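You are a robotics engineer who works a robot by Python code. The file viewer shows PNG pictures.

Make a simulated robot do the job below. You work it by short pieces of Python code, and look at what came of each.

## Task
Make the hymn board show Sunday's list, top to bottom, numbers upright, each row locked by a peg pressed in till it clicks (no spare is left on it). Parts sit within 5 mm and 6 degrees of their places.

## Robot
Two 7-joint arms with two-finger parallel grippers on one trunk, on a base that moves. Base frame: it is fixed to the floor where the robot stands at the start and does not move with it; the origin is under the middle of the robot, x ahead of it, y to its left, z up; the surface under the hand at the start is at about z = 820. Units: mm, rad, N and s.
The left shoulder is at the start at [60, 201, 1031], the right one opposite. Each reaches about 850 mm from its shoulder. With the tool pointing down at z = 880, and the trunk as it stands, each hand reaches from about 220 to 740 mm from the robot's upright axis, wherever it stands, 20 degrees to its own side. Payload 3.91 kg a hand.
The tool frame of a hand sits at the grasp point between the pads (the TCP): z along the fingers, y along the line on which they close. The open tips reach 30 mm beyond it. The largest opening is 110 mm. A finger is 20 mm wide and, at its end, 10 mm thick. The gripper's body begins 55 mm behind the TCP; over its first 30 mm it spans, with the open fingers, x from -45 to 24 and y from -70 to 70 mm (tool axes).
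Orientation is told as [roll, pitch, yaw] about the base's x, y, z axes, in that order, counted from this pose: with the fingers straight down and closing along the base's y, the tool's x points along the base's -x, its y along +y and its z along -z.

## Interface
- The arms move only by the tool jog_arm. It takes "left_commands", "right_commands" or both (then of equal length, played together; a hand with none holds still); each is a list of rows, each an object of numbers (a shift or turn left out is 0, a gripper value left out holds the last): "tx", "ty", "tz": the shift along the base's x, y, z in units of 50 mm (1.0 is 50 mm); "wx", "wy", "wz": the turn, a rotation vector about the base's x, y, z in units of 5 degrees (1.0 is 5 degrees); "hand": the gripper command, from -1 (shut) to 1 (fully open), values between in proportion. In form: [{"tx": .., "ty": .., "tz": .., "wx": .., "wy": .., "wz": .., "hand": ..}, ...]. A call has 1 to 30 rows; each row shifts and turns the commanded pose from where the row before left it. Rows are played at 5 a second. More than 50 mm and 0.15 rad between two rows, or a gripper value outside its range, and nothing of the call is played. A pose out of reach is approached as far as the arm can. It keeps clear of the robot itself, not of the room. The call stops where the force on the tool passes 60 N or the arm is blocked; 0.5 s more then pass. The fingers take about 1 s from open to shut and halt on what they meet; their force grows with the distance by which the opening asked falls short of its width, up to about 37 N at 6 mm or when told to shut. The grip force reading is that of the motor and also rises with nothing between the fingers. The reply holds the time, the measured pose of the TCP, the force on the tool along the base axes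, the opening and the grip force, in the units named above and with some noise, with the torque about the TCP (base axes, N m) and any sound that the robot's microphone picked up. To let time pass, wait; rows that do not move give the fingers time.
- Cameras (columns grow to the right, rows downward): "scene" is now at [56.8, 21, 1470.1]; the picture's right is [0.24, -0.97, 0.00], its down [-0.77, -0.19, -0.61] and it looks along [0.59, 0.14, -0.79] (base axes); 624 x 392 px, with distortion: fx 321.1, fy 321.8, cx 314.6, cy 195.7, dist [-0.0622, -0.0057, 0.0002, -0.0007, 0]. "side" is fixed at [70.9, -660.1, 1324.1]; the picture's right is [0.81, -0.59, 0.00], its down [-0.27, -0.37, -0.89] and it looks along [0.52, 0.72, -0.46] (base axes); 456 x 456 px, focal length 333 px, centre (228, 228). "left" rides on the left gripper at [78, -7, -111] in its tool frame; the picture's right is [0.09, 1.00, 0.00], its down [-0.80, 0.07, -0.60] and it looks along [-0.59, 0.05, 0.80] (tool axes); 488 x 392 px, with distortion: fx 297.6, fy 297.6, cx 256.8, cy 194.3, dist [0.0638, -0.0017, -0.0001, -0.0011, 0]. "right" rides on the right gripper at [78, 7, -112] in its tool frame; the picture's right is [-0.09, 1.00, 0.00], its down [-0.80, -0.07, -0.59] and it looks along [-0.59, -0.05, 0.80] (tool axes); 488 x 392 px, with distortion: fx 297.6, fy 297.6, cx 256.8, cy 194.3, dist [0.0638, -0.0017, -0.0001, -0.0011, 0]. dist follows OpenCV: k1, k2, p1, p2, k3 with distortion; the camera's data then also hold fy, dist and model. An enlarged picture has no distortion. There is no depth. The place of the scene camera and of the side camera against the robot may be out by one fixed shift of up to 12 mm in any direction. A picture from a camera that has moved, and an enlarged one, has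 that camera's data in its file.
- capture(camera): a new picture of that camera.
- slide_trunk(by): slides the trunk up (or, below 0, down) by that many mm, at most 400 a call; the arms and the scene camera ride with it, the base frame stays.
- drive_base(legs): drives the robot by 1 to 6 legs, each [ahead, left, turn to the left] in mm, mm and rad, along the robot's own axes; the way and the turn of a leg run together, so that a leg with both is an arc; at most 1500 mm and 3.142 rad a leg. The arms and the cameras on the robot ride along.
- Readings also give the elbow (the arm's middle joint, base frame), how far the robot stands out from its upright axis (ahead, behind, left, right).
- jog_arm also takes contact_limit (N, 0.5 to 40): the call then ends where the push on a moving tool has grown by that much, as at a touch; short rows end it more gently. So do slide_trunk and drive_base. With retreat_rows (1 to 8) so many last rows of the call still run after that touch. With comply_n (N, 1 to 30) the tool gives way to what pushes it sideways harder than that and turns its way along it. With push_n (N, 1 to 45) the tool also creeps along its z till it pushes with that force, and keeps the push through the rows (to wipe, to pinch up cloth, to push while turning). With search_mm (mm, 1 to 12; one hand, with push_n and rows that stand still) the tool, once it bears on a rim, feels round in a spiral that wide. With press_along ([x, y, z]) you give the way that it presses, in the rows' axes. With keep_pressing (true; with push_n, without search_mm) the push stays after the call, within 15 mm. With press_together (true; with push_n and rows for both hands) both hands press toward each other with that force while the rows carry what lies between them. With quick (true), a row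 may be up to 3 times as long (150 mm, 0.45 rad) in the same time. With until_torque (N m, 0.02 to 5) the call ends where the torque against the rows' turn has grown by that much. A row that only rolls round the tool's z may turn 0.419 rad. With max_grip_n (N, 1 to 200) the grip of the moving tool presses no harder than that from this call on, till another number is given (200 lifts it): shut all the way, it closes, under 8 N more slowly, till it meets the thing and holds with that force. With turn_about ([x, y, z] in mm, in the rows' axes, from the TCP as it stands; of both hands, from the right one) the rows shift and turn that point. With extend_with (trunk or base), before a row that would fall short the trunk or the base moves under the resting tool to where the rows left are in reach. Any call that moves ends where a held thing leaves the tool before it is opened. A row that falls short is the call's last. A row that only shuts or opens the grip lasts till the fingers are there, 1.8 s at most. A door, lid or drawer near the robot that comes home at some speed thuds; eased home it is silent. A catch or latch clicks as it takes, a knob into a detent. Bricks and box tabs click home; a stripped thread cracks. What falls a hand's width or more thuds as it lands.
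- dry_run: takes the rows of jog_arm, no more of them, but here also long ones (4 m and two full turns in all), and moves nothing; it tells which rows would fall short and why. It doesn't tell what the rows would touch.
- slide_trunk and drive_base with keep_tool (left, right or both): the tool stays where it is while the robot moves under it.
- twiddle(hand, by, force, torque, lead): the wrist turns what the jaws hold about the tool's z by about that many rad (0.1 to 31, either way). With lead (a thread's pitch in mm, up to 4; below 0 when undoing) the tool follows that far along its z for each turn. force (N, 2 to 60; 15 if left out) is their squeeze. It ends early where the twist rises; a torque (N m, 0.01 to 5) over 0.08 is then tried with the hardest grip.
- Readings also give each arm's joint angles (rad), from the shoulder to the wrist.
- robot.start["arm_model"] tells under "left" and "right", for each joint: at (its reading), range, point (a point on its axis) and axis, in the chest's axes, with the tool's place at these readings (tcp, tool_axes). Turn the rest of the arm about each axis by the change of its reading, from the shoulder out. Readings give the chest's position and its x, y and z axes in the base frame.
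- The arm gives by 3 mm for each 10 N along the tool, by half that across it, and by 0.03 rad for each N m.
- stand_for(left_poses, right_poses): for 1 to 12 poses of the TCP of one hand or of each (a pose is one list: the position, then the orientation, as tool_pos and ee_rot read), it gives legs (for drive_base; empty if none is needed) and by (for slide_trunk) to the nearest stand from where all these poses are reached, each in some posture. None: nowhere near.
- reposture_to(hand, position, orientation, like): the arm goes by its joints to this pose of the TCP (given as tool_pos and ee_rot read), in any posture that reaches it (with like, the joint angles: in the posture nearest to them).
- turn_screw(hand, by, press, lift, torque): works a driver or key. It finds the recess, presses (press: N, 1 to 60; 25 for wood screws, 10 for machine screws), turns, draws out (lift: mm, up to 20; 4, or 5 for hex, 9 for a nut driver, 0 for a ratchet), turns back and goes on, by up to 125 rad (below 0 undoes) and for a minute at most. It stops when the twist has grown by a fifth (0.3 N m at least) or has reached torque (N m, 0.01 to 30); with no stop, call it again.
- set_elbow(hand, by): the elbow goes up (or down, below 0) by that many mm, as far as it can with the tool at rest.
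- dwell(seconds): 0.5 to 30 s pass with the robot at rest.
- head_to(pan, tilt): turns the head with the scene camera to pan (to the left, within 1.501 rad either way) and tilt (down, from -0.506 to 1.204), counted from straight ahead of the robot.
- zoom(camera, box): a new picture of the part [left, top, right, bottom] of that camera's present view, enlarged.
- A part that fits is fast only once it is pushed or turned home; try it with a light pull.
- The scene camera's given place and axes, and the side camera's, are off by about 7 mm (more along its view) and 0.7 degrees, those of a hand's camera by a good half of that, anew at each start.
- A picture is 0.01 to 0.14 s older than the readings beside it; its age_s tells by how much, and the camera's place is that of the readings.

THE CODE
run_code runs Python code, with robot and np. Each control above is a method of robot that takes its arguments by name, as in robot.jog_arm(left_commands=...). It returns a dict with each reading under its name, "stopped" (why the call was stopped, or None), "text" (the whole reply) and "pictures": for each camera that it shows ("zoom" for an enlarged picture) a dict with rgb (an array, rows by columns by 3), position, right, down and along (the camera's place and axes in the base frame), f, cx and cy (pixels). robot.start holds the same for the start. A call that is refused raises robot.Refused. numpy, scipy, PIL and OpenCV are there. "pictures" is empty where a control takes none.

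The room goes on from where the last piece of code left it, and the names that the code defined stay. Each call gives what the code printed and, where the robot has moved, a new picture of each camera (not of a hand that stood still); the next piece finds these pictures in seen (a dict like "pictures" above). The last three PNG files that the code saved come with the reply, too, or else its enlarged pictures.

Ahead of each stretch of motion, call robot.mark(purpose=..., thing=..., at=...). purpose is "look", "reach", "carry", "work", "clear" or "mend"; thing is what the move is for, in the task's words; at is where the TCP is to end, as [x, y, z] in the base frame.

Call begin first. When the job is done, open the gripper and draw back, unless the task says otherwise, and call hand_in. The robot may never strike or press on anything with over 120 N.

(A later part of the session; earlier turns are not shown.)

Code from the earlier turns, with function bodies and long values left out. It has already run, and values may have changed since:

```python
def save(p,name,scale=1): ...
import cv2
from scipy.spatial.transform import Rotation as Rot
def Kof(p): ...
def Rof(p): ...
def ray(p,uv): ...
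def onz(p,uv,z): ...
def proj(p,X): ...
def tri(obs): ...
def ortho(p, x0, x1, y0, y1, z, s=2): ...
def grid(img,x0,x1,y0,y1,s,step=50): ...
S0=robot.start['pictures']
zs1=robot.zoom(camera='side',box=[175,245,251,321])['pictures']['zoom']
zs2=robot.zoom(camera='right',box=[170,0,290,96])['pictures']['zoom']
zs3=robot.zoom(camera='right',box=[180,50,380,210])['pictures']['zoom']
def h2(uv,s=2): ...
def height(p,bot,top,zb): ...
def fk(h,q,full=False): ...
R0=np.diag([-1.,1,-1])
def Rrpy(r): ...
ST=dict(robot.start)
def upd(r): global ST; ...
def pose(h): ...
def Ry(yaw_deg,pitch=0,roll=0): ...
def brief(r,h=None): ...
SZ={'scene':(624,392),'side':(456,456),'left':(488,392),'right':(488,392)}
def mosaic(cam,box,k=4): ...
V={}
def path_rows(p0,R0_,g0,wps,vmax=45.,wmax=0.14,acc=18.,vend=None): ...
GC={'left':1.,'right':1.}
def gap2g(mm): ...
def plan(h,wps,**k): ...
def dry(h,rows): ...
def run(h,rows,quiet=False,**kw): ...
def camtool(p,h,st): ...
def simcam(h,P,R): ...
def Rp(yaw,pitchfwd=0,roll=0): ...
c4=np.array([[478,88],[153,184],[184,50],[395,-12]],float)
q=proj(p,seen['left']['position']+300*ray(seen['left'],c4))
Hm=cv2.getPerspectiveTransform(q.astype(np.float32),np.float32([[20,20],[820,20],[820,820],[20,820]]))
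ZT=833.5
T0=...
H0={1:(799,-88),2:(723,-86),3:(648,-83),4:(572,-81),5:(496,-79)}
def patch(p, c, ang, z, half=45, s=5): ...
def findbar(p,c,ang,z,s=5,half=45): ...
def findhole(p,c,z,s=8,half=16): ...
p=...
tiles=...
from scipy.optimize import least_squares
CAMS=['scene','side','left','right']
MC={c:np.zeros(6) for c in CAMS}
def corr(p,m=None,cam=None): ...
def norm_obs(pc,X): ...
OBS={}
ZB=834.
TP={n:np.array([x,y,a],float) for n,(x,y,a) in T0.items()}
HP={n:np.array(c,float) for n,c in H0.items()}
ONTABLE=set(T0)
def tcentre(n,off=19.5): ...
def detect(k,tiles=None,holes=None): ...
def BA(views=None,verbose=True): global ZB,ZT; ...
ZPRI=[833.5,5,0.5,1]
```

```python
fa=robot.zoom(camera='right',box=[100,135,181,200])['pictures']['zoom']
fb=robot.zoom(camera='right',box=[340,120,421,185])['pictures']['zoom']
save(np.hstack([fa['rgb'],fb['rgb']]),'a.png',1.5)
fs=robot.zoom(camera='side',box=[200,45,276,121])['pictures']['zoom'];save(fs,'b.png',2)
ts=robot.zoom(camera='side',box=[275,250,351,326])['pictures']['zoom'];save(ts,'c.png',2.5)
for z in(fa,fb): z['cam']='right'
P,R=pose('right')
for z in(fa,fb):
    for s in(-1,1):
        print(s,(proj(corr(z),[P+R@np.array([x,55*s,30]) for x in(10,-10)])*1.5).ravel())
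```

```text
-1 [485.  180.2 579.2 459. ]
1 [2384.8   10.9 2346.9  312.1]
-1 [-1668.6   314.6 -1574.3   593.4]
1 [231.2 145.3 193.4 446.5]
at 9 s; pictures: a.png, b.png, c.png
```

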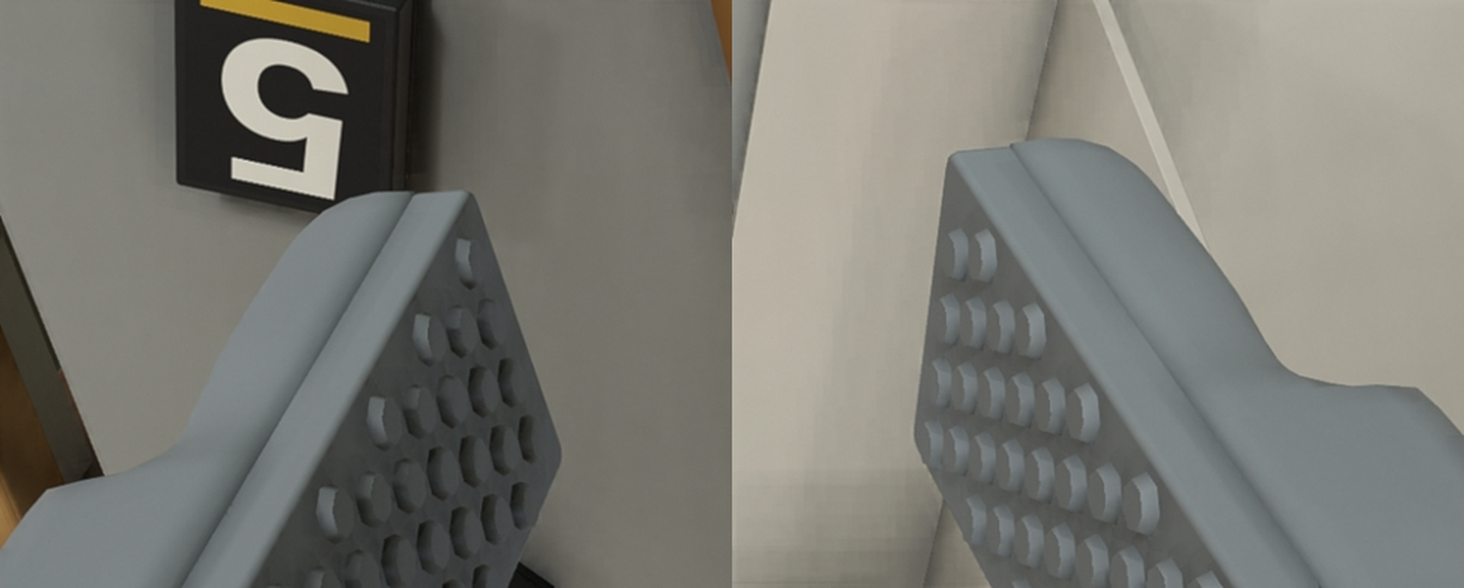

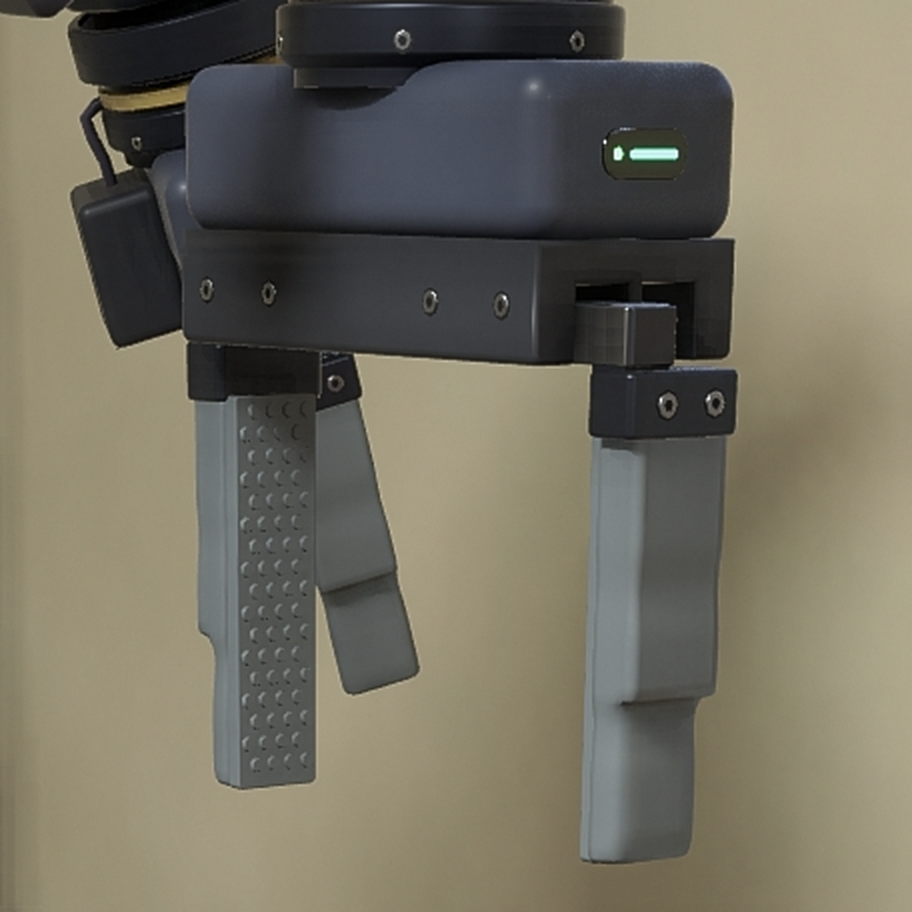

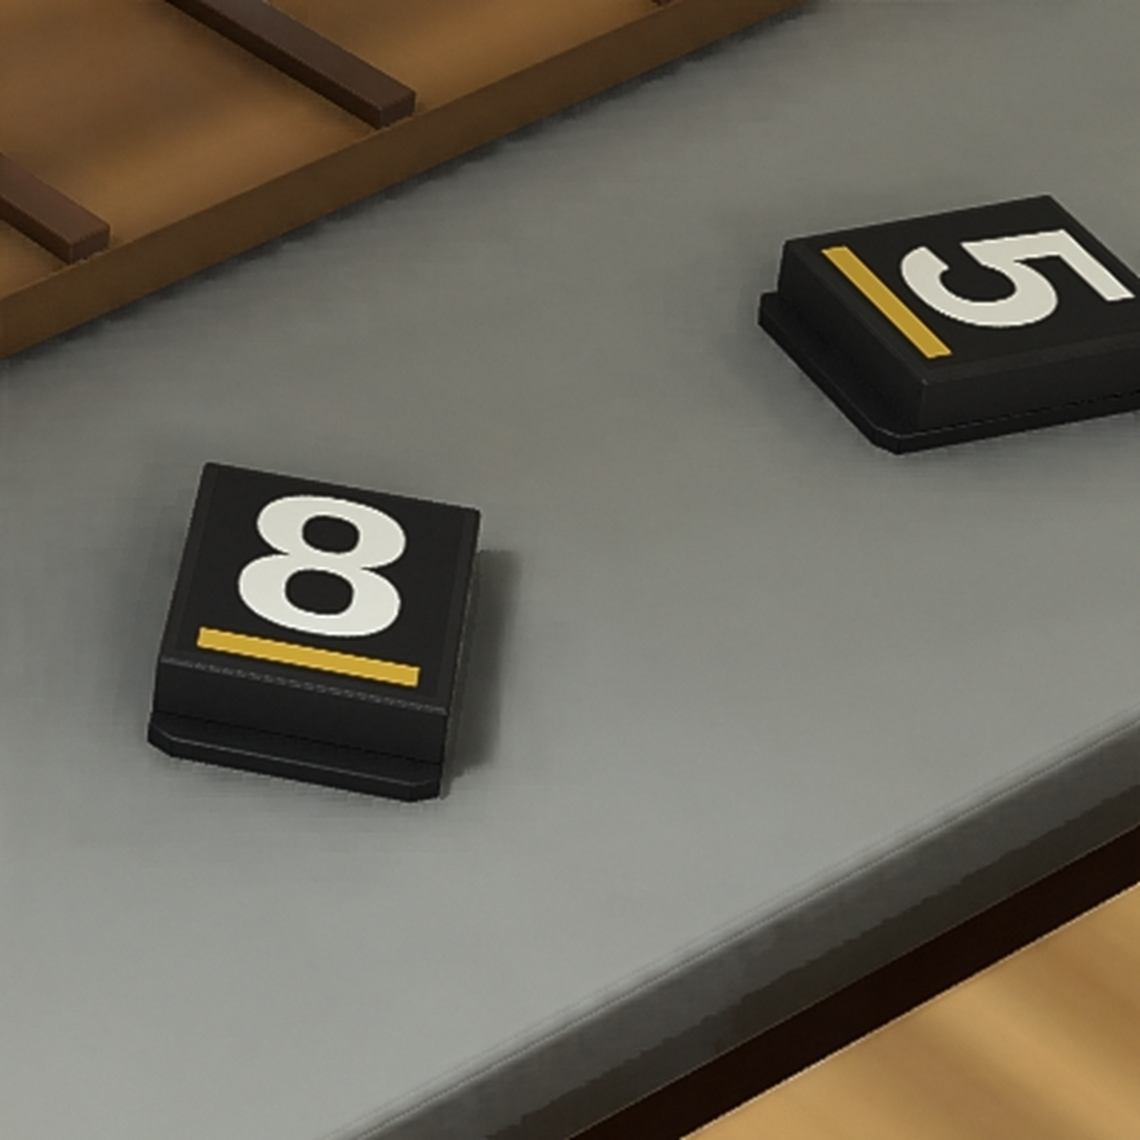

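```python
la=robot.zoom(camera='left',box=[100,115,181,180])['pictures']['zoom']
lb=robot.zoom(camera='left',box=[320,135,401,200])['pictures']['zoom']
la['cam']=lb['cam']='left';ts['cam']='side';zs1['cam']='side'
im=np.hstack([la['rgb'],lb['rgb']]);save((np.clip(im/255.*1.8,0,1)**0.8*255).astype(np.uint8),'a.png',1.5)
P,R=pose('left')
for z,s in((la,-1),(lb,1)): print(s,(proj(corr(z),[P+R@np.array([x,55*s,30]) for x in(10,-10)])*1.5).ravel())
t_=corr(ts);g=lambda uv:h2(uv,2.5)
Tt=onz(t_,g([(207,463),(481,510),(446,711),(160,658)]),ZT);print(Tt,[np.linalg.norm(Tt[i]-Tt[i-1]).round(2) for i in range(4)])
print('bar',onz(t_,g([(202,627),(419,667),(418,686),(198,646)]),ZT))
print('body h',height(t_,g((441,762)),g((446,711)),ZT-10))
print('body h5',height(t_,g((920,427)),g((921,384)),ZT-10))
print('flange',height(t_,g((412,801)),g((413,786)),ZT-13),height(t_,g((900,453)),g((900,437)),ZT-13))
print('rail',height(t_,g((385,127)),g((386,108)),ZB),height(t_,g((75,262)),g((76,242)),ZB))
im=ts['rgb'][170:330,50:210];save((np.clip(im/255.*2.5,0,1)**0.7*255).astype(np.uint8),'b.png',6)
```

```text
-1 [414.5 114.  455.6 423.4]
1 [363.8 104.6 268.7 390.9]
[[ 594.7 -218.3  831.3]
 [ 621.5 -253.7  831.3]
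 [ 578.4 -285.   831.3]
 [ 552.1 -249.8  831.3]] [np.float64(52.98), np.float64(44.41), np.float64(53.24), np.float64(43.93)]
bar [[ 563.  -248.2  831.3]
 [ 583.  -275.3  831.3]
 [ 579.4 -278.3  831.3]
 [ 559.1 -251.2  831.3]]
body h (array([ 578.6, -285.2,  821.3]), np.float64(9.900614619048952))
body h5 (array([ 710.4, -274. ,  821.3]), np.float64(8.617492862687754))
flange (array([ 571.1, -286.5,  818.3]), np.float64(2.9091479238658167)) (array([ 705.3, -274.3,  818.3]), np.float64(3.203639775833608))
rail (array([ 694.6, -165.6,  831.8]), np.float64(4.068268324069095)) (array([ 618. , -163.5,  831.8]), np.float64(4.1816701220230925))
at 9 s; pictures: a.png, b.png
```

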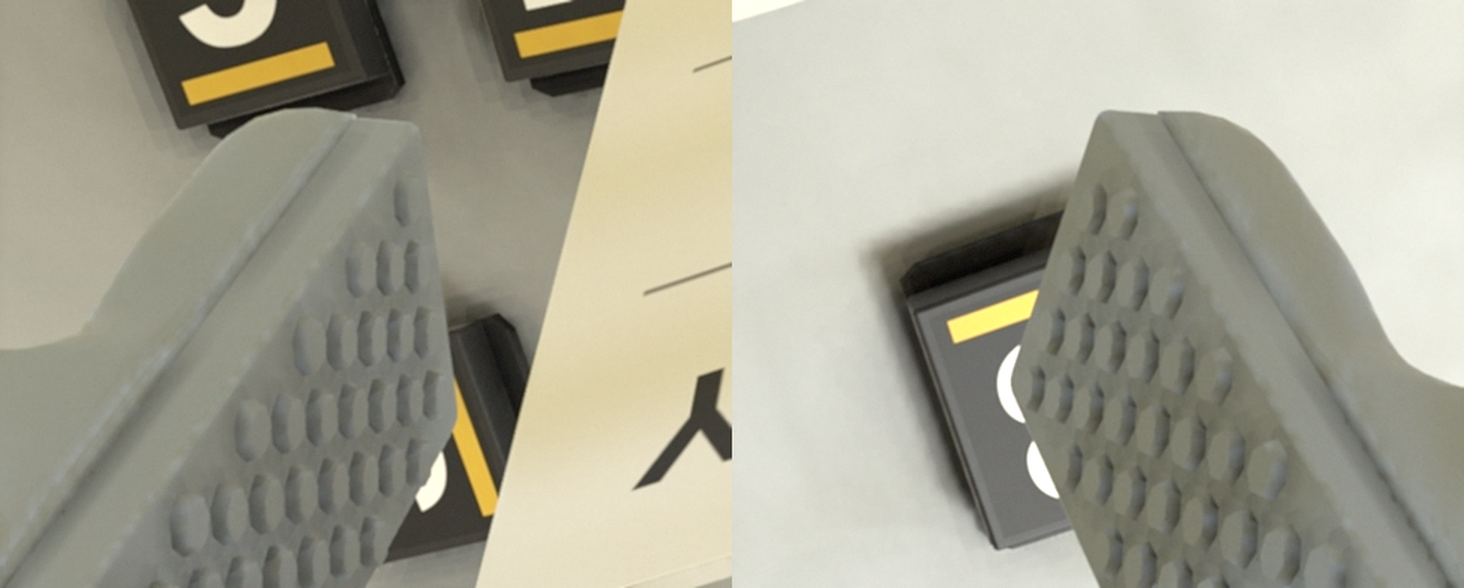

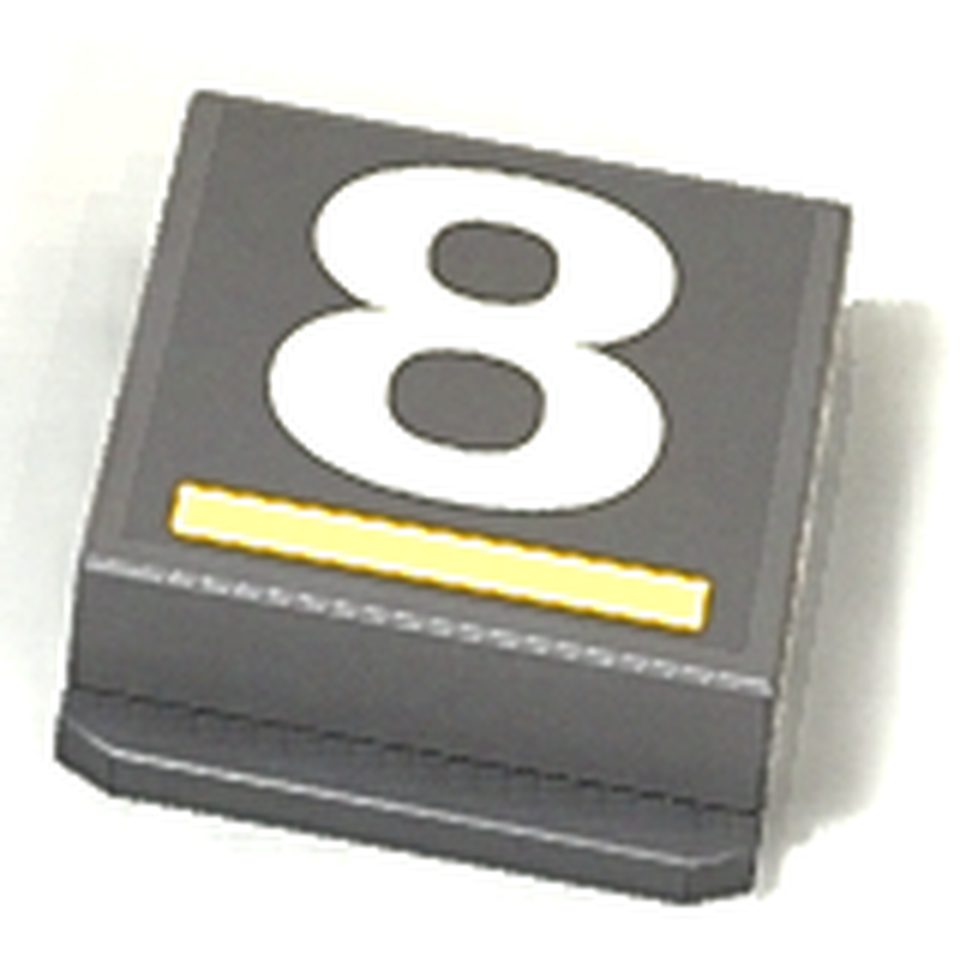

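```python
np.set_printoptions(precision=2)
c=robot.capture(camera='left');print(c.keys(),c['text'])
for i in range(3):
    c=robot.capture(camera='left')['pictures']['left'];print(c['position'],c['along']*100)
for k,p in V.items():
    if p['cam'] in('left','right'):
        t,A=camtool(p,p['cam'],p['st']);print(k,t,(A*100).ravel())
```

```text
dict_keys(['stopped', 'text', 'taken', 'pictures']) taken
[ 816.4  264.  1359.9] [-26.45  25.2  -93.08]
[ 816.4  264.  1359.9] [-26.45  25.2  -93.08]
[ 816.4  264.  1359.9] [-26.45  25.2  -93.08]
r1 [  78.06    7.22 -111.14] [ -8.81  99.62   0.1  -79.94  -7.02 -59.67 -59.43  -5.33  80.25]
l1 [  78.51   -7.22 -111.16] [  8.7   99.63   0.05 -80.04   7.01 -59.53 -59.3    5.15  80.36]
l2 [  77.58   -6.45 -111.44] [  8.89  99.61   0.25 -80.09   7.29 -59.42 -59.21   5.07  80.42]
r0 [  78.2     7.74 -110.98] [ -8.68  99.62   0.05 -80.14  -6.95 -59.4  -59.18  -5.2   80.44]
l0 [  79.41   -7.5  -110.52] [  8.71  99.62   0.03 -80.03   7.01 -59.54 -59.32   5.16  80.34]
r0a [  78.2     7.74 -110.98] [ -8.68  99.62   0.05 -80.14  -6.95 -59.4  -59.18  -5.2   80.44]
r0b [  78.2     7.74 -110.98] [ -8.68  99.62   0.05 -80.14  -6.95 -59.4  -59.18  -5.2   80.44]
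at 9 s; pictures: none, as the robot has not moved
```

```python
def nominal(h,r=78.65,z=-111.15,tilt=36.53):
    s=1 if h=='left' else -1;a=np.radians(5)*s;t=np.radians(tilt)
    e=np.array([np.cos(a),-np.sin(a),0]);right=np.array([np.sin(a),np.cos(a),0]);along=-e*np.sin(t)+np.array([0,0,1])*np.cos(t)
    return e*r+[0,0,z],np.array([right,np.cross(along,right),along])
NOM={h:nominal(h) for h in('left','right')};print(NOM)
def toolfromcam(p,h):
    t,A=NOM[h];U,_,Vt=np.linalg.svd(Rof(p).T@A);R=U@Vt
    return p['position']-R@t,R
PAIRS={'left':[],'right':[]}
def fine(h):
    c=robot.capture(camera=h)['pictures'][h];PAIRS[h].append(camtool(c,h,ST));return toolfromcam(c,h)
def nz(z,uv): u=h2(uv,1.5);return np.array([(u[0]-z['cx'])/z['f'],(u[1]-z['cy'])/z['f']])
FING={'left':[((1,-1),nz(la,(420,125))),((-1,-1),nz(la,(457,411))),((1,1),nz(lb,(370,110))),((-1,1),nz(lb,(279,378)))],
      'right':[((1,-1),nz(fa,(470,191))),((-1,-1),nz(fa,(562,455))),((1,1),nz(fb,(217,153))),((-1,1),nz(fb,(183,437)))]}
def BA(views=None,verbose=True,allv=False):
    global ZT,ZB
    views=[k for k in (views or OBS) if OBS[k]];tn=list(TP);hn=list(HP)
    x0=np.r_[np.concatenate([MC[c] for c in CAMS]),np.concatenate([TP[n] for n in tn]),np.concatenate([HP[n] for n in hn]),ZT,ZB,9.5,55.2,29.8]
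    i1=24;i2=i1+3*len(tn);i3=i2+2*len(hn);i4=i3+5
    x0=np.r_[x0,np.zeros(6*len(views))]
    pre={}
    for k in views:
        P=[(i1+3*tn.index(n) if t=='t' else i2+2*hn.index(n),i3 if t=='t' else i3+1,uv,sg) for (t,n,e),uv,sg in OBS[k] if t!='a']
        Aq=[(i1+3*tn.index(n)+2,uv,sg) for (t,n,e),uv,sg in OBS[k] if t=='a']
        pre[k]=([np.array([p[i] for p in P]) for i in range(4)],[np.array([p[i] for p in Aq]) for i in range(3)],Rof(V[k]))
    def f(x,rep=False):
        r=[];zt,zb,fw,fg,fz=x[i3:i4]
        for j,k in enumerate(views):
            p=V[k];ci=CAMS.index(p['cam']);dv=x[i4+6*j:i4+6*j+6];m=x[6*ci:6*ci+6]+dv
            (ix,iz,uv,sg),(ia,ua,sa),A0=pre[k]
            A=cv2.Rodrigues(m[3:])[0].T@A0;o=p['position']+A0.T@m[:3]
            c=(np.c_[x[ix],x[ix+1],x[iz]]-o)@A.T;rr=((c[:,:2]/c[:,2:]-uv)/sg[:,None]).ravel()
            if len(ia):
                d0=np.c_[ua[:,:2],np.ones(len(ia))]@A;d1=np.c_[ua[:,2:],np.ones(len(ia))]@A;d=-(d1/d1[:,2:]-d0/d0[:,2:])
                rr=np.r_[rr,((np.degrees(np.arctan2(d[:,1],d[:,0]))+90-x[ia]+180)%360-180)/sa]
            if rep and (allv or j>=len(views)-3 or np.abs(rr).max()>2.5): print(k,len(OBS[k]),'rms %.2f max %.1f'%(np.sqrt(np.mean(np.square(rr))),np.max(np.abs(rr))),'dv',dv[:3],np.degrees(dv[3:]))
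            r+=[rr,dv[:3]/(0.25 if p['cam']!='side' else 0.01),dv[3:]/(0.0006 if p['cam']!='side' else 1e-5)]
        for ci,c in enumerate(CAMS):
            s=(6,0.012) if ci<2 else (3,0.007);m=x[6*ci:6*ci+6]
            r+=[m[:3]/s[0],m[3:]/s[1]]
            if ci>=2:
                t,A=NOM[c];Rm=cv2.Rodrigues(m[3:])[0]
                for (sx,sy),uv in FING[c]:
                    cc=Rm.T@(A@(np.array([sx*fw,sy*fg,fz])-t)-m[:3]);e=(cc[:2]/cc[2]-uv)/(0.2/155);r.append(e)
        r+=[[(zt-ZPRI[0])/ZPRI[1],(zb-zt-ZPRI[2])/ZPRI[3],(fw-9.5)/0.5,(fg-55.2)/0.4,(fz-29.8)/0.3],(x[i1:i3]-x0[i1:i3])/100]
        return np.concatenate(r)
    sc=np.ones(len(x0));sc[:24]=np.tile([1,1,1,.002,.002,.002],4);sc[i4:]=np.tile([1,1,1,.002,.002,.002],len(views))
    s=least_squares(f,x0,x_scale=sc,loss='soft_l1',f_scale=2,max_nfev=15);x=s.x
    cov=np.linalg.inv(s.jac.T@s.jac);sd=np.sqrt(np.diag(cov))
    for ci,c in enumerate(CAMS): MC[c]=x[6*ci:6*ci+6]
    for i,n in enumerate(tn): TP[n]=x[i1+3*i:i1+3*i+3]
    for i,n in enumerate(hn): HP[n]=x[i2+2*i:i2+2*i+2]
    ZT,ZB=x[i3:i3+2]
    if verbose:
        f(x,True)
        for ci,c in enumerate(CAMS): print(c,MC[c][:3],np.degrees(MC[c][3:]),'sd',sd[6*ci:6*ci+3],np.degrees(sd[6*ci+3:6*ci+6]))
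        print('ZT %.2f+-%.2f ZB %.2f'%(ZT,sd[i3],ZB),'holes',{n:HP[n].round(1).tolist() for n in hn},'sd',sd[i2:i2+2],'fing',x[i3+2:i4])
BA(allv=True)
print({n:(np.r_[tcentre(n),TP[n][2]]).round(1).tolist() for n in TP})
c=tcentre('7a');yaw=TP['7a'][2]+90
wps=[dict(p=[640,350,1190],r=120,R=Rp(130,6)),dict(p=[*c,ZT+30+45],R=Ry(yaw),g=gap2g(72))]
rows=plan('left',wps);print(len(rows),dry('left',rows))
```

```text
{'left': (array([  78.35,   -6.85, -111.15]), array([[ 0.09,  1.  ,  0.  ],
       [-0.8 ,  0.07, -0.6 ],
       [-0.59,  0.05,  0.8 ]])), 'right': (array([  78.35,    6.85, -111.15]), array([[-0.09,  1.  ,  0.  ],
       [-0.8 , -0.07, -0.6 ],
       [-0.59, -0.05,  0.8 ]]))}
sc1 39 rms 0.31 max 0.8 dv [ 0.   -0.01  0.01] [-0.  0. -0.]
r1 10 rms 0.21 max 0.5 dv [-0.05 -0.29  0.04] [ 0.04 -0.01 -0.01]
l1 13 rms 0.38 max 0.8 dv [-0.02 -0.08  0.32] [ 0.01 -0.   -0.03]
sd1 35 rms 0.49 max 1.8 dv [ 0. -0. -0.] [0. 0. 0.]
l2 6 rms 0.67 max 1.1 dv [-0.02  0.12 -0.27] [-0.02 -0.02  0.07]
r0 4 rms 0.43 max 0.6 dv [ 0.04  0.15 -0.03] [-0.02  0.01  0.  ]
l0 8 rms 0.35 max 0.9 dv [ 0.12 -0.06 -0.05] [ 0.01  0.02 -0.01]
r0a 3 rms 0.35 max 0.7 dv [-0.08  0.11 -0.  ] [-0.02 -0.01 -0.  ]
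scene [ 1.72 -9.09  5.84] [-0.06  0.07 -0.36] sd [0.89 1.   1.17] [0.07 0.06 0.06]
side [ 6.6  -0.82 -5.39] [0.08 0.3  0.06] sd [1.2  1.05 1.63] [0.03 0.05 0.03]
left [ 1.02  0.92 -0.06] [ 0.04  0.13 -0.22] sd [0.18 0.28 0.94] [0.06 0.04 0.06]
right [-0.07 -2.07 -1.82] [ 0.5  -0.23  0.55] sd [0.3  0.35 0.97] [0.1  0.09 0.06]
ZT 832.23+-1.01 ZB 832.68 holes {1: [812.5, -88.7], 2: [736.5, -86.8], 3: [660.4, -84.9], 4: [584.3, -83.0], 5: [508.1, -81.0]} sd [0.74 0.66] fing [ 9.38 55.18 29.82]
{'1a': [873.7, -285.1, 37.4], '1b': [414.4, -259.2, 53.1], '4a': [490.4, 380.6, -120.9], '4b': [658.9, 672.5, 137.6], '2a': [675.9, 556.7, 167.6], '2b': [876.0, 496.4, -11.9], '3a': [629.3, 225.5, 179.3], '3b': [448.7, 180.8, 158.1], '3c': [422.4, 559.4, 81.3], '7a': [602.7, 363.4, 15.2], '7b': [398.5, -109.1, -79.0], '5a': [741.2, -261.0, -20.4], '5b': [797.4, 588.5, 80.5], '0': [398.6, 36.7, -9.4], '8': [586.3, -250.9, 36.4], '6b': [501.1, 274.9, 40.5], '6a': [615.0, 469.8, -58.3], '9': [896.2, 568.3, -9.1]}
13 every row is in reach
at 9 s; pictures: scene, side
```

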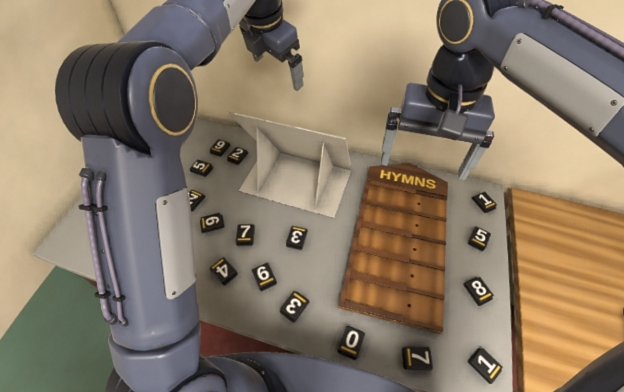

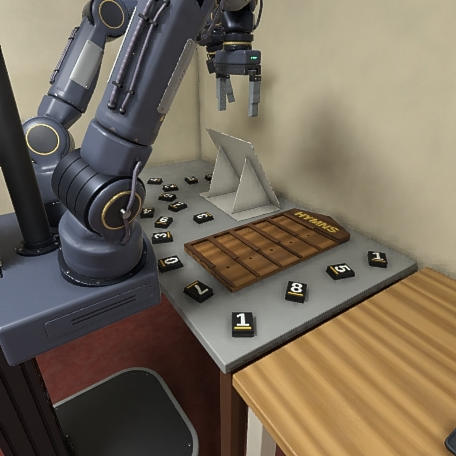

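```python
def pad(rows,n): return rows+[dict(tx=0.) for _ in range(n-len(rows))]
def run2(L,R,**kw):
    n=max(len(L),len(R));L=pad(L,n);R=pad(R,n)
    for i in range(0,n,30):
        r=upd(robot.jog_arm(left_commands=L[i:i+30],right_commands=R[i:i+30],**kw))
        for h,ch in(('left',L[i:i+30]),('right',R[i:i+30])):
            for row in ch:
                if 'hand' in row: GC[h]=row['hand']
        if r['stopped']: break
    brief(r)
    extra=[l for l in r['text'].split('\n') if not any(l.startswith(k) for k in('t:','left_','right_','trunk','robot x','stands out','chest','head pan'))]
    if extra: print('   >>',extra)
    return r
rr=plan('right',[dict(p=[470,-370,1060],R=Ry(90),g=gap2g(72))]);d=dry('right',rr);print(len(rr),d)
if 'every row' in d:
    robot.mark(purpose='reach',thing='number tile 7 for the bottom row',at=[*c,ZT+25])
    r=run2(rows,rr);print(r['pictures'].keys())
    print('target',wps[-1]['p'],yaw,'fine',fine('left')[0],fine('right')[0],ST['left_joint angles'],ST['right_joint angles'],ST['chest position'])
```

```text
14 every row is in reach
t=13.4 stop=None | l p=[601.5 365.3 910.5] rpy=[  0.17   0.   105.02] F=[ 0.   0.3 -0.3] gap=72.2 gf=0.1 | r p=[ 467.8 -370.1 1061.7] rpy=[ 0.11  0.   89.9 ] F=[0.9 0.  0.2] gap=72.0 gf=0.1
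   >> ["left joints allow a turn about the tool's z of: [5.411, -2.269]", "right joints allow a turn about the tool's z of: [4.887, -1.047]"]
dict_keys([])
target [np.float64(602.6521323519463), np.float64(363.36561709615586), np.float64(907.2310076921189)] 105.20585216545896 fine [601.76 365.93 910.65] [ 467.4  -369.16 1061.46] [0.049, 0.709, -0.3, 1.787, -0.257, 0.59, 1.775] [0.681, 0.093, 0.124, 1.941, -0.38, 0.953, -1.936] [148.8, 58.3, 1137.9]
at 13 s; pictures: scene, right, left, side
```

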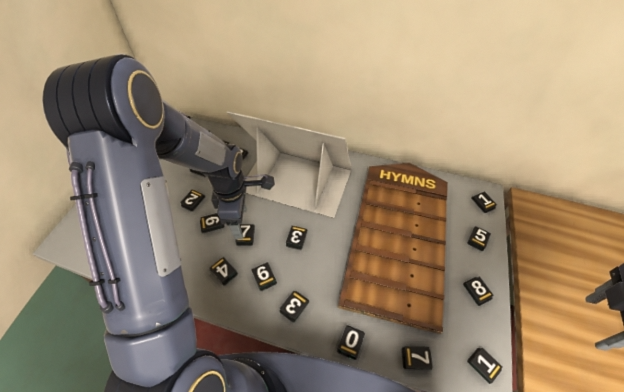

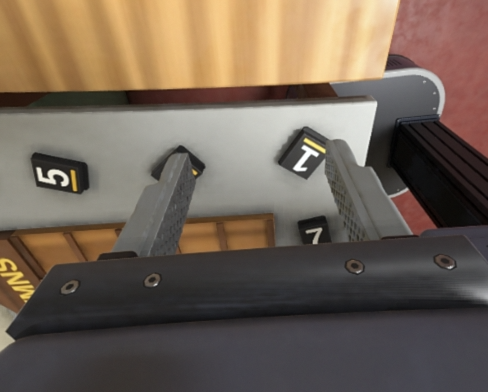

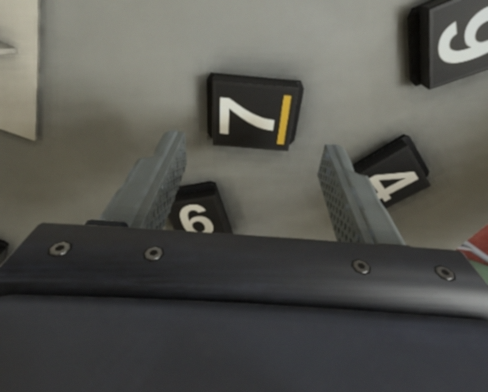

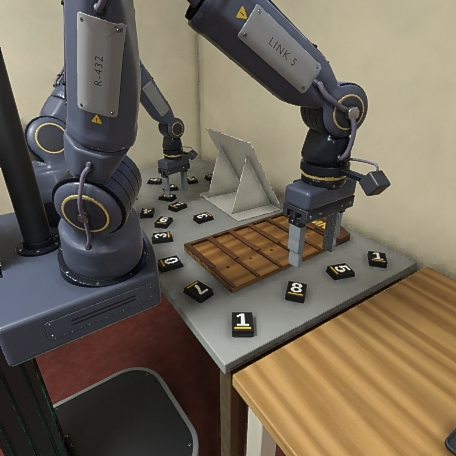

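```python
V['l3']=mosaic('left',[170,0,488,235],3)
V['r2']=mosaic('right',[0,100,380,280],4)
for k in('l3','r2'): print(k,[o[0] for o in detect(k)])
BA()
print(tcentre('7a'),TP['7a'])
print(findbar(corr(V['l3']),tcentre('7a'),TP['7a'][2],ZT))
im,_=patch(corr(V['l3']),tcentre('7a'),TP['7a'][2],ZT,40,12);im=(np.clip(im/255.*2,0,1)**0.7*255).astype(np.uint8)
cv2.rectangle(im,(int((40-22)*12),int((40-26.5)*12)),(int((40+22)*12),int((40+26.5)*12)),(255,0,0),1)
save(im,'a.png');save(V['r2'],'b.png',0.8)
```

```text
l3 [('t', '7a', 0), ('a', '7a', 0)]
r2 [('t', '1b', 0), ('a', '1b', 0), ('t', '5a', 0), ('a', '5a', 0)]
r0a 3 rms 0.42 max 0.8 dv [-0.05  0.2   0.01] [-0.03 -0.01 -0.  ]
l3 2 rms 0.35 max 0.6 dv [ 0.12 -1.36 -0.13] [ 0.04  0.01 -0.  ]
r2 4 rms 0.65 max 1.2 dv [ 0.13 -0.34 -0.16] [0.05 0.01 0.02]
scene [ 1.76 -9.16  5.62] [-0.04  0.04 -0.36] sd [0.83 0.98 0.88] [0.07 0.06 0.05]
side [ 6.28 -1.42 -4.67] [0.09 0.29 0.06] sd [0.69 0.84 0.99] [0.03 0.03 0.03]
left [ 1.05  0.67 -0.69] [-0.01  0.13 -0.22] sd [0.18 0.29 0.77] [0.06 0.04 0.04]
right [-0.24 -2.14 -2.4 ] [ 0.5  -0.17  0.59] sd [0.21 0.3  0.8 ] [0.08 0.05 0.04]
ZT 833.06+-0.74 ZB 833.48 holes {1: [812.1, -88.2], 2: [736.2, -86.3], 3: [660.1, -84.4], 4: [584.1, -82.5], 5: [508.0, -80.5]} sd [0.42 0.38] fing [ 9.43 55.43 30.05]
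[602.47 363.71] [583.65 358.59  15.21]
{'c': array([583.16, 360.18, 833.06]), 'L': np.float64(33.90526457481292), 'W': np.float64(4.827751681560617), 'ang': np.float64(15.233330613657063), 'dist': np.float64(1.846558883037369), 'e0': array([578.71, 376.54, 833.06]), 'e1': array([587.61, 343.82, 833.06])}
at 13 s; pictures: a.png, b.png
```

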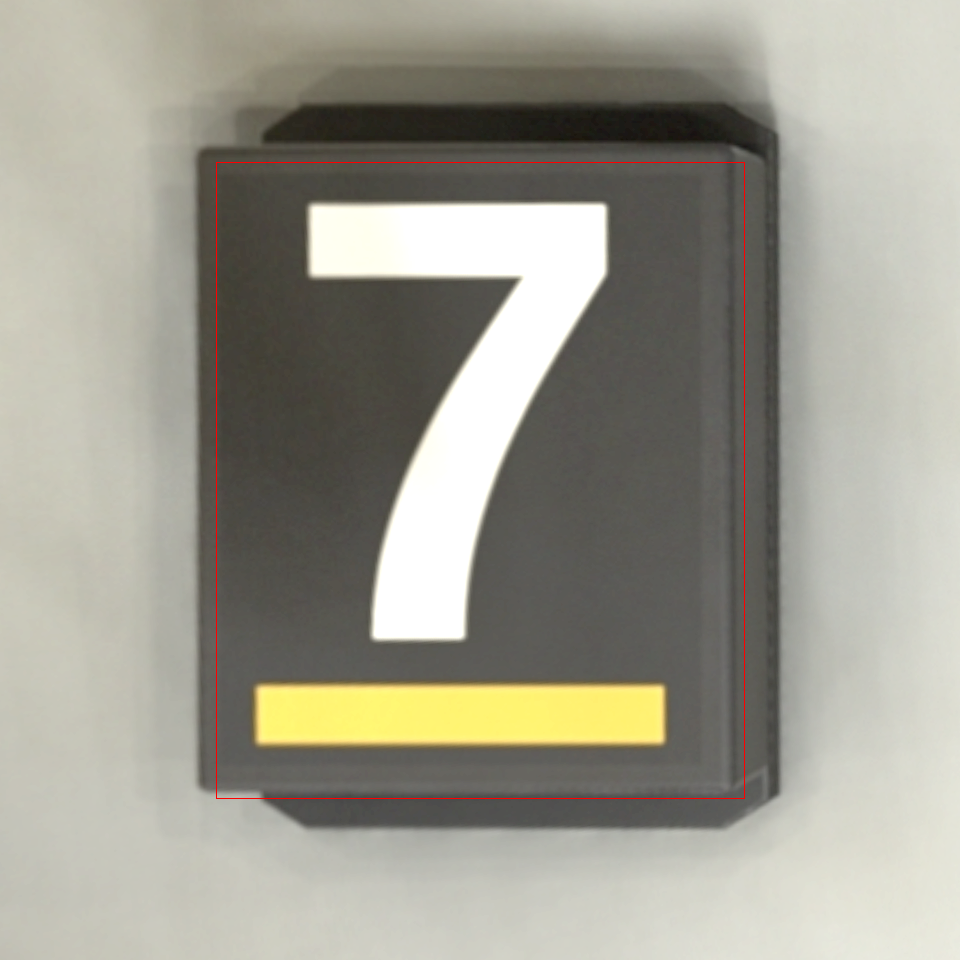

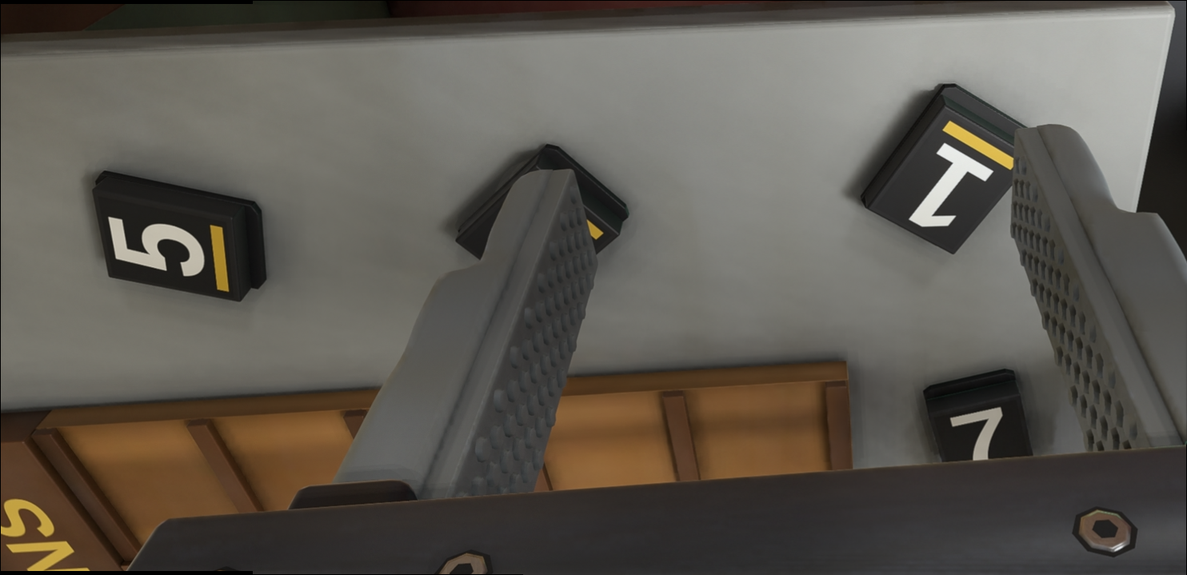

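```python
def tcentre(n,off=20.5):
    v=TP[n];a=np.radians(v[2]);return v[:2]+off*np.array([np.cos(a),np.sin(a)])
def planf(h,wps,**k):
    p,R=fine(h);return path_rows(p,R,GC[h],wps,**k)
def yawof(R): return np.degrees(Rot.from_matrix(R@R0).as_euler('xyz'))
def showf(h):
    p,R=fine(h);print('   fine',p,yawof(R),'q',ST[h+'_joint angles'],'chest z',ST['chest position'][2]);return p,R
b=findbar(corr(V['l3']),tcentre('7a'),TP['7a'][2],ZT);a=np.radians(b['ang']);c=b['c'][:2]+20.5*np.array([np.cos(a),np.sin(a)])
tgt=[*c,ZT+30-4.4];print(tgt)
rows=planf('left',[dict(p=tgt,R=Ry(b['ang']+90),v=25)])
r=run('left',rows+[dict(tx=0.)]);showf('left')
```

```text
[np.float64(602.9396024757747), np.float64(365.56717265571626), np.float64(858.66057481848)]
t=14.6 stop=None | l p=[603.1 365.6 855.3] rpy=[  0.17   0.   105.02] F=[-0.4 -0.1 -0.4] gap=72.2 gf=0.0
   >> ["left joints allow a turn about the tool's z of: [5.411, -2.269]"]
   fine [604.27 365.17 857.01] [  0.22  -0.03 105.16] q [0.093, 0.85, -0.3, 1.758, -0.244, 0.471, 1.768] chest z 1137.9
at 15 s; pictures: scene, left, side
```

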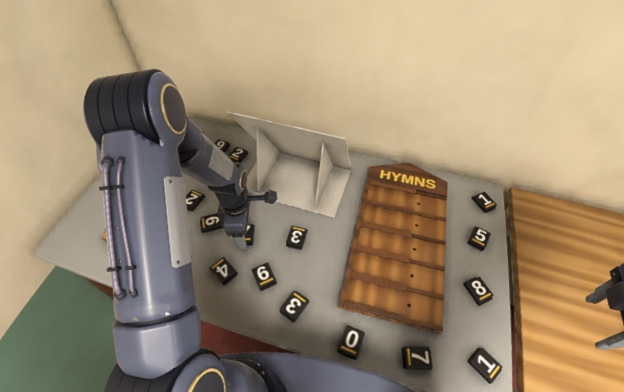

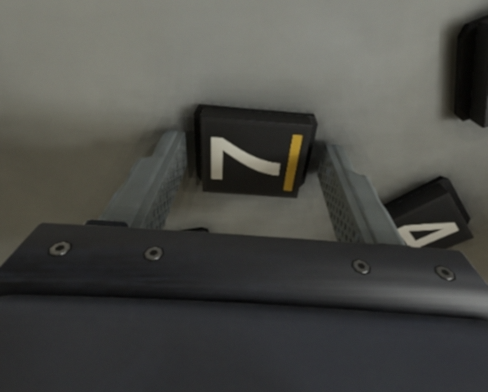

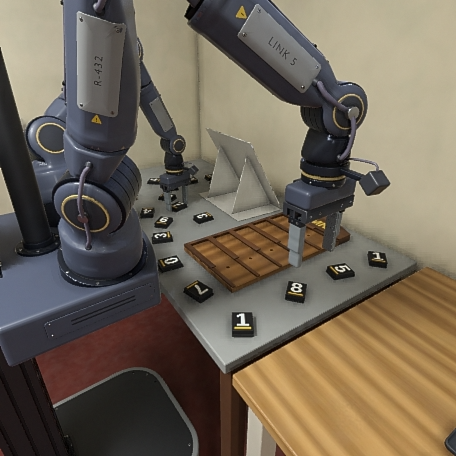

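```python
def toolcam(p,h):
    # the camera expressed in a tool-fixed frame T: x_T = -x_tool, y_T = y_tool, z_T = -z_tool (as base axes at yaw 0), origin TCP
    t,A=NOM[h];q=dict(p);B=A@R0;q.update(position=R0@t,right=B[0],down=B[1],along=B[2],cam=h);return corr(q)
def edges1d(prof,s):
    d=np.gradient(prof);return d
def barfit(pc,c,ang,z,s=12):
    b=findbar(pc,c,ang,z)
    if b is None: return None
    for it in range(2):
        img,back=patch(pc,b['c'],b['ang'],z,(21,5),s);g=(img[...,0].astype(float)*.6+img[...,1]*.4)
        H,W=g.shape
        def cross(pr,i0,i1,ref):
            seg=pr[i0:i1];lo=min(seg[:4].mean(),seg[-4:].mean());hi=max(seg[:4].mean(),seg[-4:].mean());u=np.clip((seg-lo)/(hi-lo),-.2,1.2)
            return i0-.5+((1-u).sum() if seg[-1]>seg[0] else u.sum())
        pr=g[H//2-int(1.5*s):H//2+int(1.5*s)].mean(0);w=int(1.3*s)
        xl=cross(pr,int(W/2-b['L']/2*s)-w,int(W/2-b['L']/2*s)+w,0);xr=cross(pr,int(W/2+b['L']/2*s)-w,int(W/2+b['L']/2*s)+w,0)
        ys=[]
        for x0 in(-10,10):
            pr=g[:,int(W/2+(x0-4)*s):int(W/2+(x0+4)*s)].mean(1)
            ys.append((cross(pr,int(H/2-2.5*s)-w,int(H/2-2.5*s)+w,0),cross(pr,int(H/2+2.5*s)-w,int(H/2+2.5*s)+w,0)))
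        ys=np.array(ys);ym=ys.mean(1)
        b=dict(c=back((xl+xr)/2,ym.mean()),L=(xr-xl)/s,W=np.diff(ys,axis=1).mean()/s,ang=b['ang']-np.degrees(np.arctan2(ym[1]-ym[0],20*s)))
    a=np.radians(b['ang']);b['centre']=b['c'][:2]+20.5*np.array([np.cos(a),np.sin(a)]);return b
zz=mosaic('left',[150,90,360,215],5);zt=toolcam(zz,'left')
b=barfit(zt,(0,0),-90,-24);print(b)
print('l3',barfit(corr(V['l3']),tcentre('7a'),TP['7a'][2],ZT))
im,_=patch(zt,b['centre'],b['ang'],-24,(40,45),10);im=(np.clip(im/255.*2,0,1)**0.7*255).astype(np.uint8)
cv2.rectangle(im,(int((40-22)*10),int((45-27)*10)),(int((40+22)*10),int((45+27)*10)),(255,0,0),1)
save(im,'a.png');save((np.clip(zz['rgb']/255.*2,0,1)**0.7*255).astype(np.uint8),'b.png')
print([p[0] for p in PAIRS['left']],[p[0] for p in PAIRS['right']])
```

```text
{'c': array([ -0.53,  20.17, -24.  ]), 'L': np.float64(37.074400398112225), 'W': np.float64(4.751740990117479), 'ang': np.float64(-89.84137405641862), 'centre': array([-0.47, -0.33])}
l3 {'c': array([583.17, 360.15, 833.06]), 'L': np.float64(33.94224642096556), 'W': np.float64(4.822617341007816), 'ang': np.float64(15.241781626536607), 'centre': array([602.95, 365.54])}
[array([  77.63,   -7.3 , -111.42]), array([  77.63,   -7.3 , -111.42]), array([  79.1 ,   -8.15, -112.82])] [array([  77.01,    7.28, -111.19])]
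at 15 s; pictures: a.png, b.png
```

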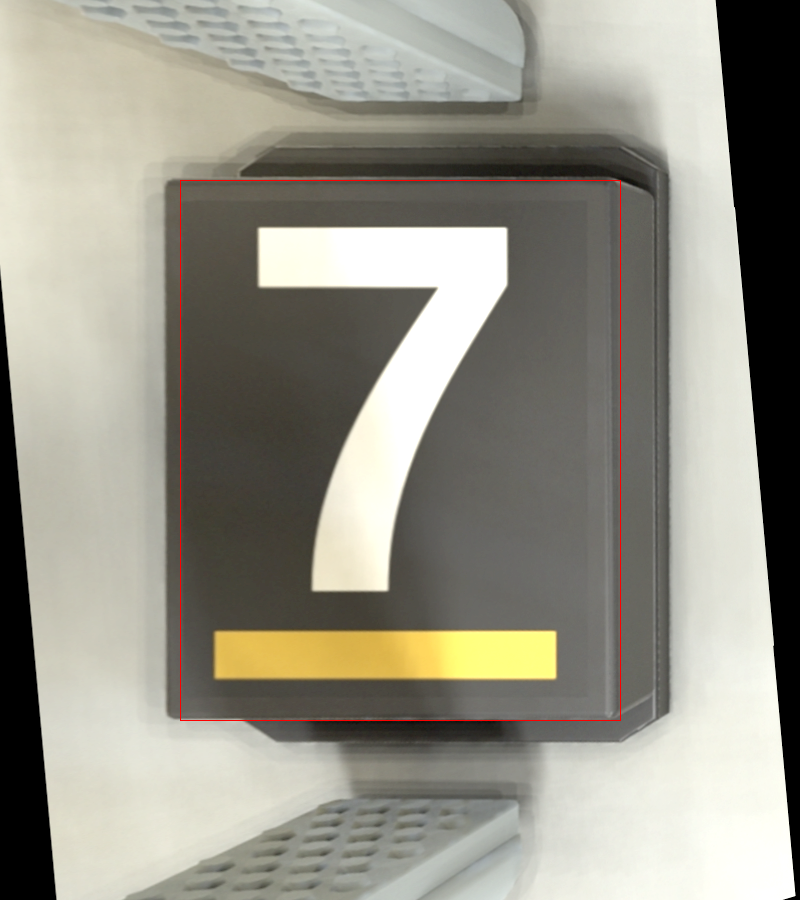

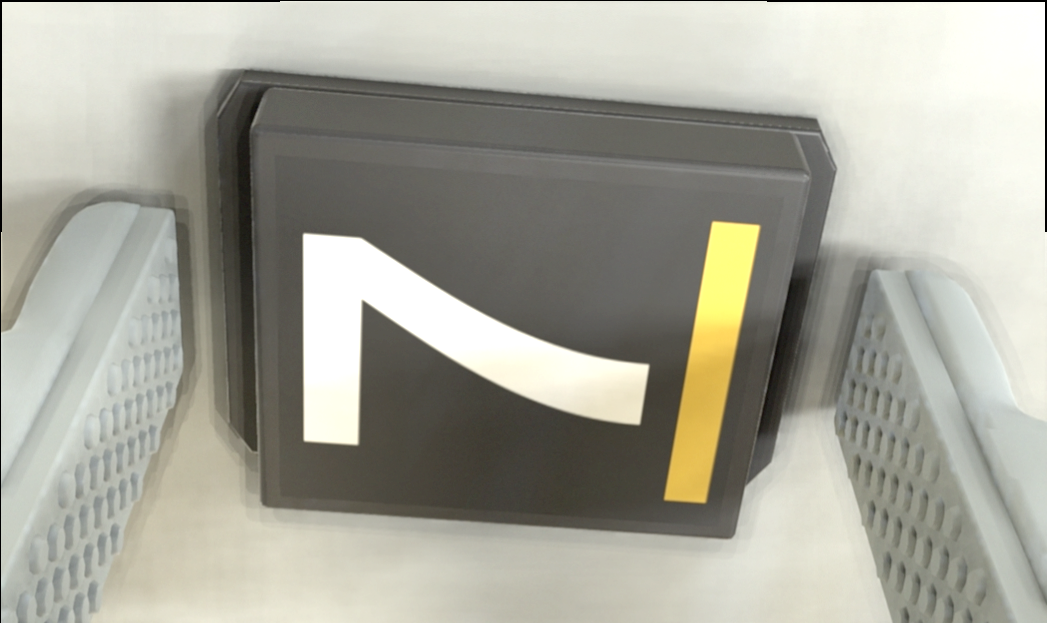

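```python
def barmask(p,c,ang,z,s=5,half=45):
    img,back=patch(p,c,ang,z,half,s);f=cv2.GaussianBlur(img.astype(np.float32),(0,0),0.7)
    sat=((f[...,0]+f[...,1])/2-f[...,2])/np.maximum(f[...,0],1)
    m=((sat>0.42)&(f[...,0]>60)&(f[...,1]>0.64*f[...,0])).astype(np.uint8)
    cs,_=cv2.findContours(m,cv2.RETR_EXTERNAL,cv2.CHAIN_APPROX_NONE);best=None
    for cn in cs:
        if len(cn)<20: continue
        (x,y),(a,b_),an=cv2.minAreaRect(cn)
        if a<b_: a,b_,an=b_,a,an+90
        an=(an+90)%180-90
        if not(30<a/s<39 and 3.8<b_/s<6.8 and abs(an)<25): continue
        dist=np.hypot(x/s-half,y/s-half-20.5)
        if best is None or dist<best['dist']: best=dict(c=back(x,y),L=a/s,ang=ang-an,dist=dist)
    return best
def barfit(pc,c,ang,z,s=12):
    b=barmask(pc,c,ang,z)
    if b is None: return None
    for it in range(3):
        img,back=patch(pc,b['c'],b['ang'],z,(22,5),s);g=(img[...,0].astype(float)*.6+img[...,1]*.4)
        H,W=g.shape
        def cross(pr,i0,i1):
            seg=pr[i0:i1];lo=min(seg[:4].mean(),seg[-4:].mean());hi=max(seg[:4].mean(),seg[-4:].mean());u=np.clip((seg-lo)/(hi-lo),0,1)
            u=np.clip((u-.25)/.5,0,1)
            return i0-.5+((1-u).sum() if seg[-1]>seg[0] else u.sum())
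        pr=g[H//2-int(1.5*s):H//2+int(1.5*s)].mean(0);w=int(1.2*s)
        xl=cross(pr,int(W/2-b['L']/2*s)-w,int(W/2-b['L']/2*s)+w);xr=cross(pr,int(W/2+b['L']/2*s)-w,int(W/2+b['L']/2*s)+w)
        ys=[]
        for x0 in(-11,11):
            pr=g[:,int(W/2+(x0-4)*s):int(W/2+(x0+4)*s)].mean(1)
            ys.append((cross(pr,int(H/2-2.5*s)-w,int(H/2-2.5*s)+w),cross(pr,int(H/2+2.5*s)-w,int(H/2+2.5*s)+w)))
        ys=np.array(ys);ym=ys.mean(1)
        b=dict(c=back((xl+xr)/2,ym.mean()),L=(xr-xl)/s,W=np.diff(ys,axis=1).mean()/s,ang=b['ang']-np.degrees(np.arctan2(ym[1]-ym[0],22*s)))
    a=np.radians(b['ang']);b['centre']=b['c'][:2]+20.5*np.array([np.cos(a),np.sin(a)]);return b
BARL=33.95
def tilefit(pc,c,ang,z):
    for it in range(2):
        b=barfit(pc,c,ang,z)
        if b is None: return None
        z=pc['position'][2]-(pc['position'][2]-z)*BARL/b['L']
    b=barfit(pc,b['centre'],b['ang'],z);b['z']=z;return b
def zoomat(cam,X,half=None,k=5):
    c=robot.capture(camera=cam)['pictures'][cam];c['cam']=cam;u=proj(corr(c),X);W,H=SZ[cam];bw,bh=W/k,H/k
    l=float(np.clip(u[0]-bw/2,0,W-bw));t=float(np.clip(u[1]-bh/2,0,H-bh))
    z=robot.zoom(camera=cam,box=[l,t,l+bw,t+bh])['pictures']['zoom'];z['cam']=cam;z['st']={k_:v for k_,v in ST.items() if k_!='arm_model'};return z
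def inhand(h,ang,z=-25,c=(0,0)):
    # tile in the hand's own frame (axes as the base's at yaw 0); ang = tile's up direction in that frame
    a=np.radians(ang);X=np.r_[np.array(c)-20.5*np.array([np.cos(a),np.sin(a)]),z]
    cp=dict(S0[h]);cp=toolcam(cp,h);u=proj(cp,X);k=4;bw,bh=488/k,392/k
    zz=robot.zoom(camera=h,box=[float(u[0]-bw/2),float(max(0,u[1]-bh/2)),float(u[0]+bw/2),float(max(0,u[1]-bh/2)+bh)])['pictures']['zoom']
    b=tilefit(toolcam(zz,h),c,ang,z)
    if b: print('   in hand: centre',b['centre'],'ang %.2f depth %.2f'%(b['ang'],30+b['z']))
    else: print('   in hand: not found')
    return b
print(tilefit(zt,(0,0),-90,-24));print(tilefit(corr(V['l3']),tcentre('7a'),TP['7a'][2],ZT))
inhand('left',-90)
r=run('left',[dict(tz=1.0/50,hand=gap2g(66)),dict(tz=0.9/50,hand=gap2g(60)),dict(tx=0.)]);showf('left');inhand('left',-90)
```

```text
{'c': array([  0.56,  20.05, -23.34]), 'L': np.float64(33.950082257428676), 'W': np.float64(4.723975890797906), 'ang': np.float64(-89.84771950545839), 'centre': array([ 0.61, -0.45]), 'z': np.float64(-23.336714396615022)}
{'c': array([583.15, 360.18, 832.98]), 'L': np.float64(33.95013598106842), 'W': np.float64(4.816240377574478), 'ang': np.float64(15.233434153993977), 'centre': array([602.93, 365.57]), 'z': np.float64(832.9781368732341)}
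   in hand: centre [ 0.49 -0.5 ] ang -89.84 depth 6.85
t=15.5 stop=None | l p=[604.  364.5 858. ] rpy=[ -0.34   0.06 104.97] F=[ 0.2  0.3 -0.8] gap=59.9 gf=0.0
   >> ["left joints allow a turn about the tool's z of: [5.411, -2.269]"]
   fine [602.63 363.78 856.94] [ -0.24  -0.02 105.17] q [0.101, 0.843, -0.284, 1.763, -0.278, 0.466, 1.798] chest z 1139.6
   in hand: centre [0.5 0.3] ang -89.85 depth 5.68
at 16 s; pictures: scene, left, side, 176_zoom.png, 179_zoom.png
```

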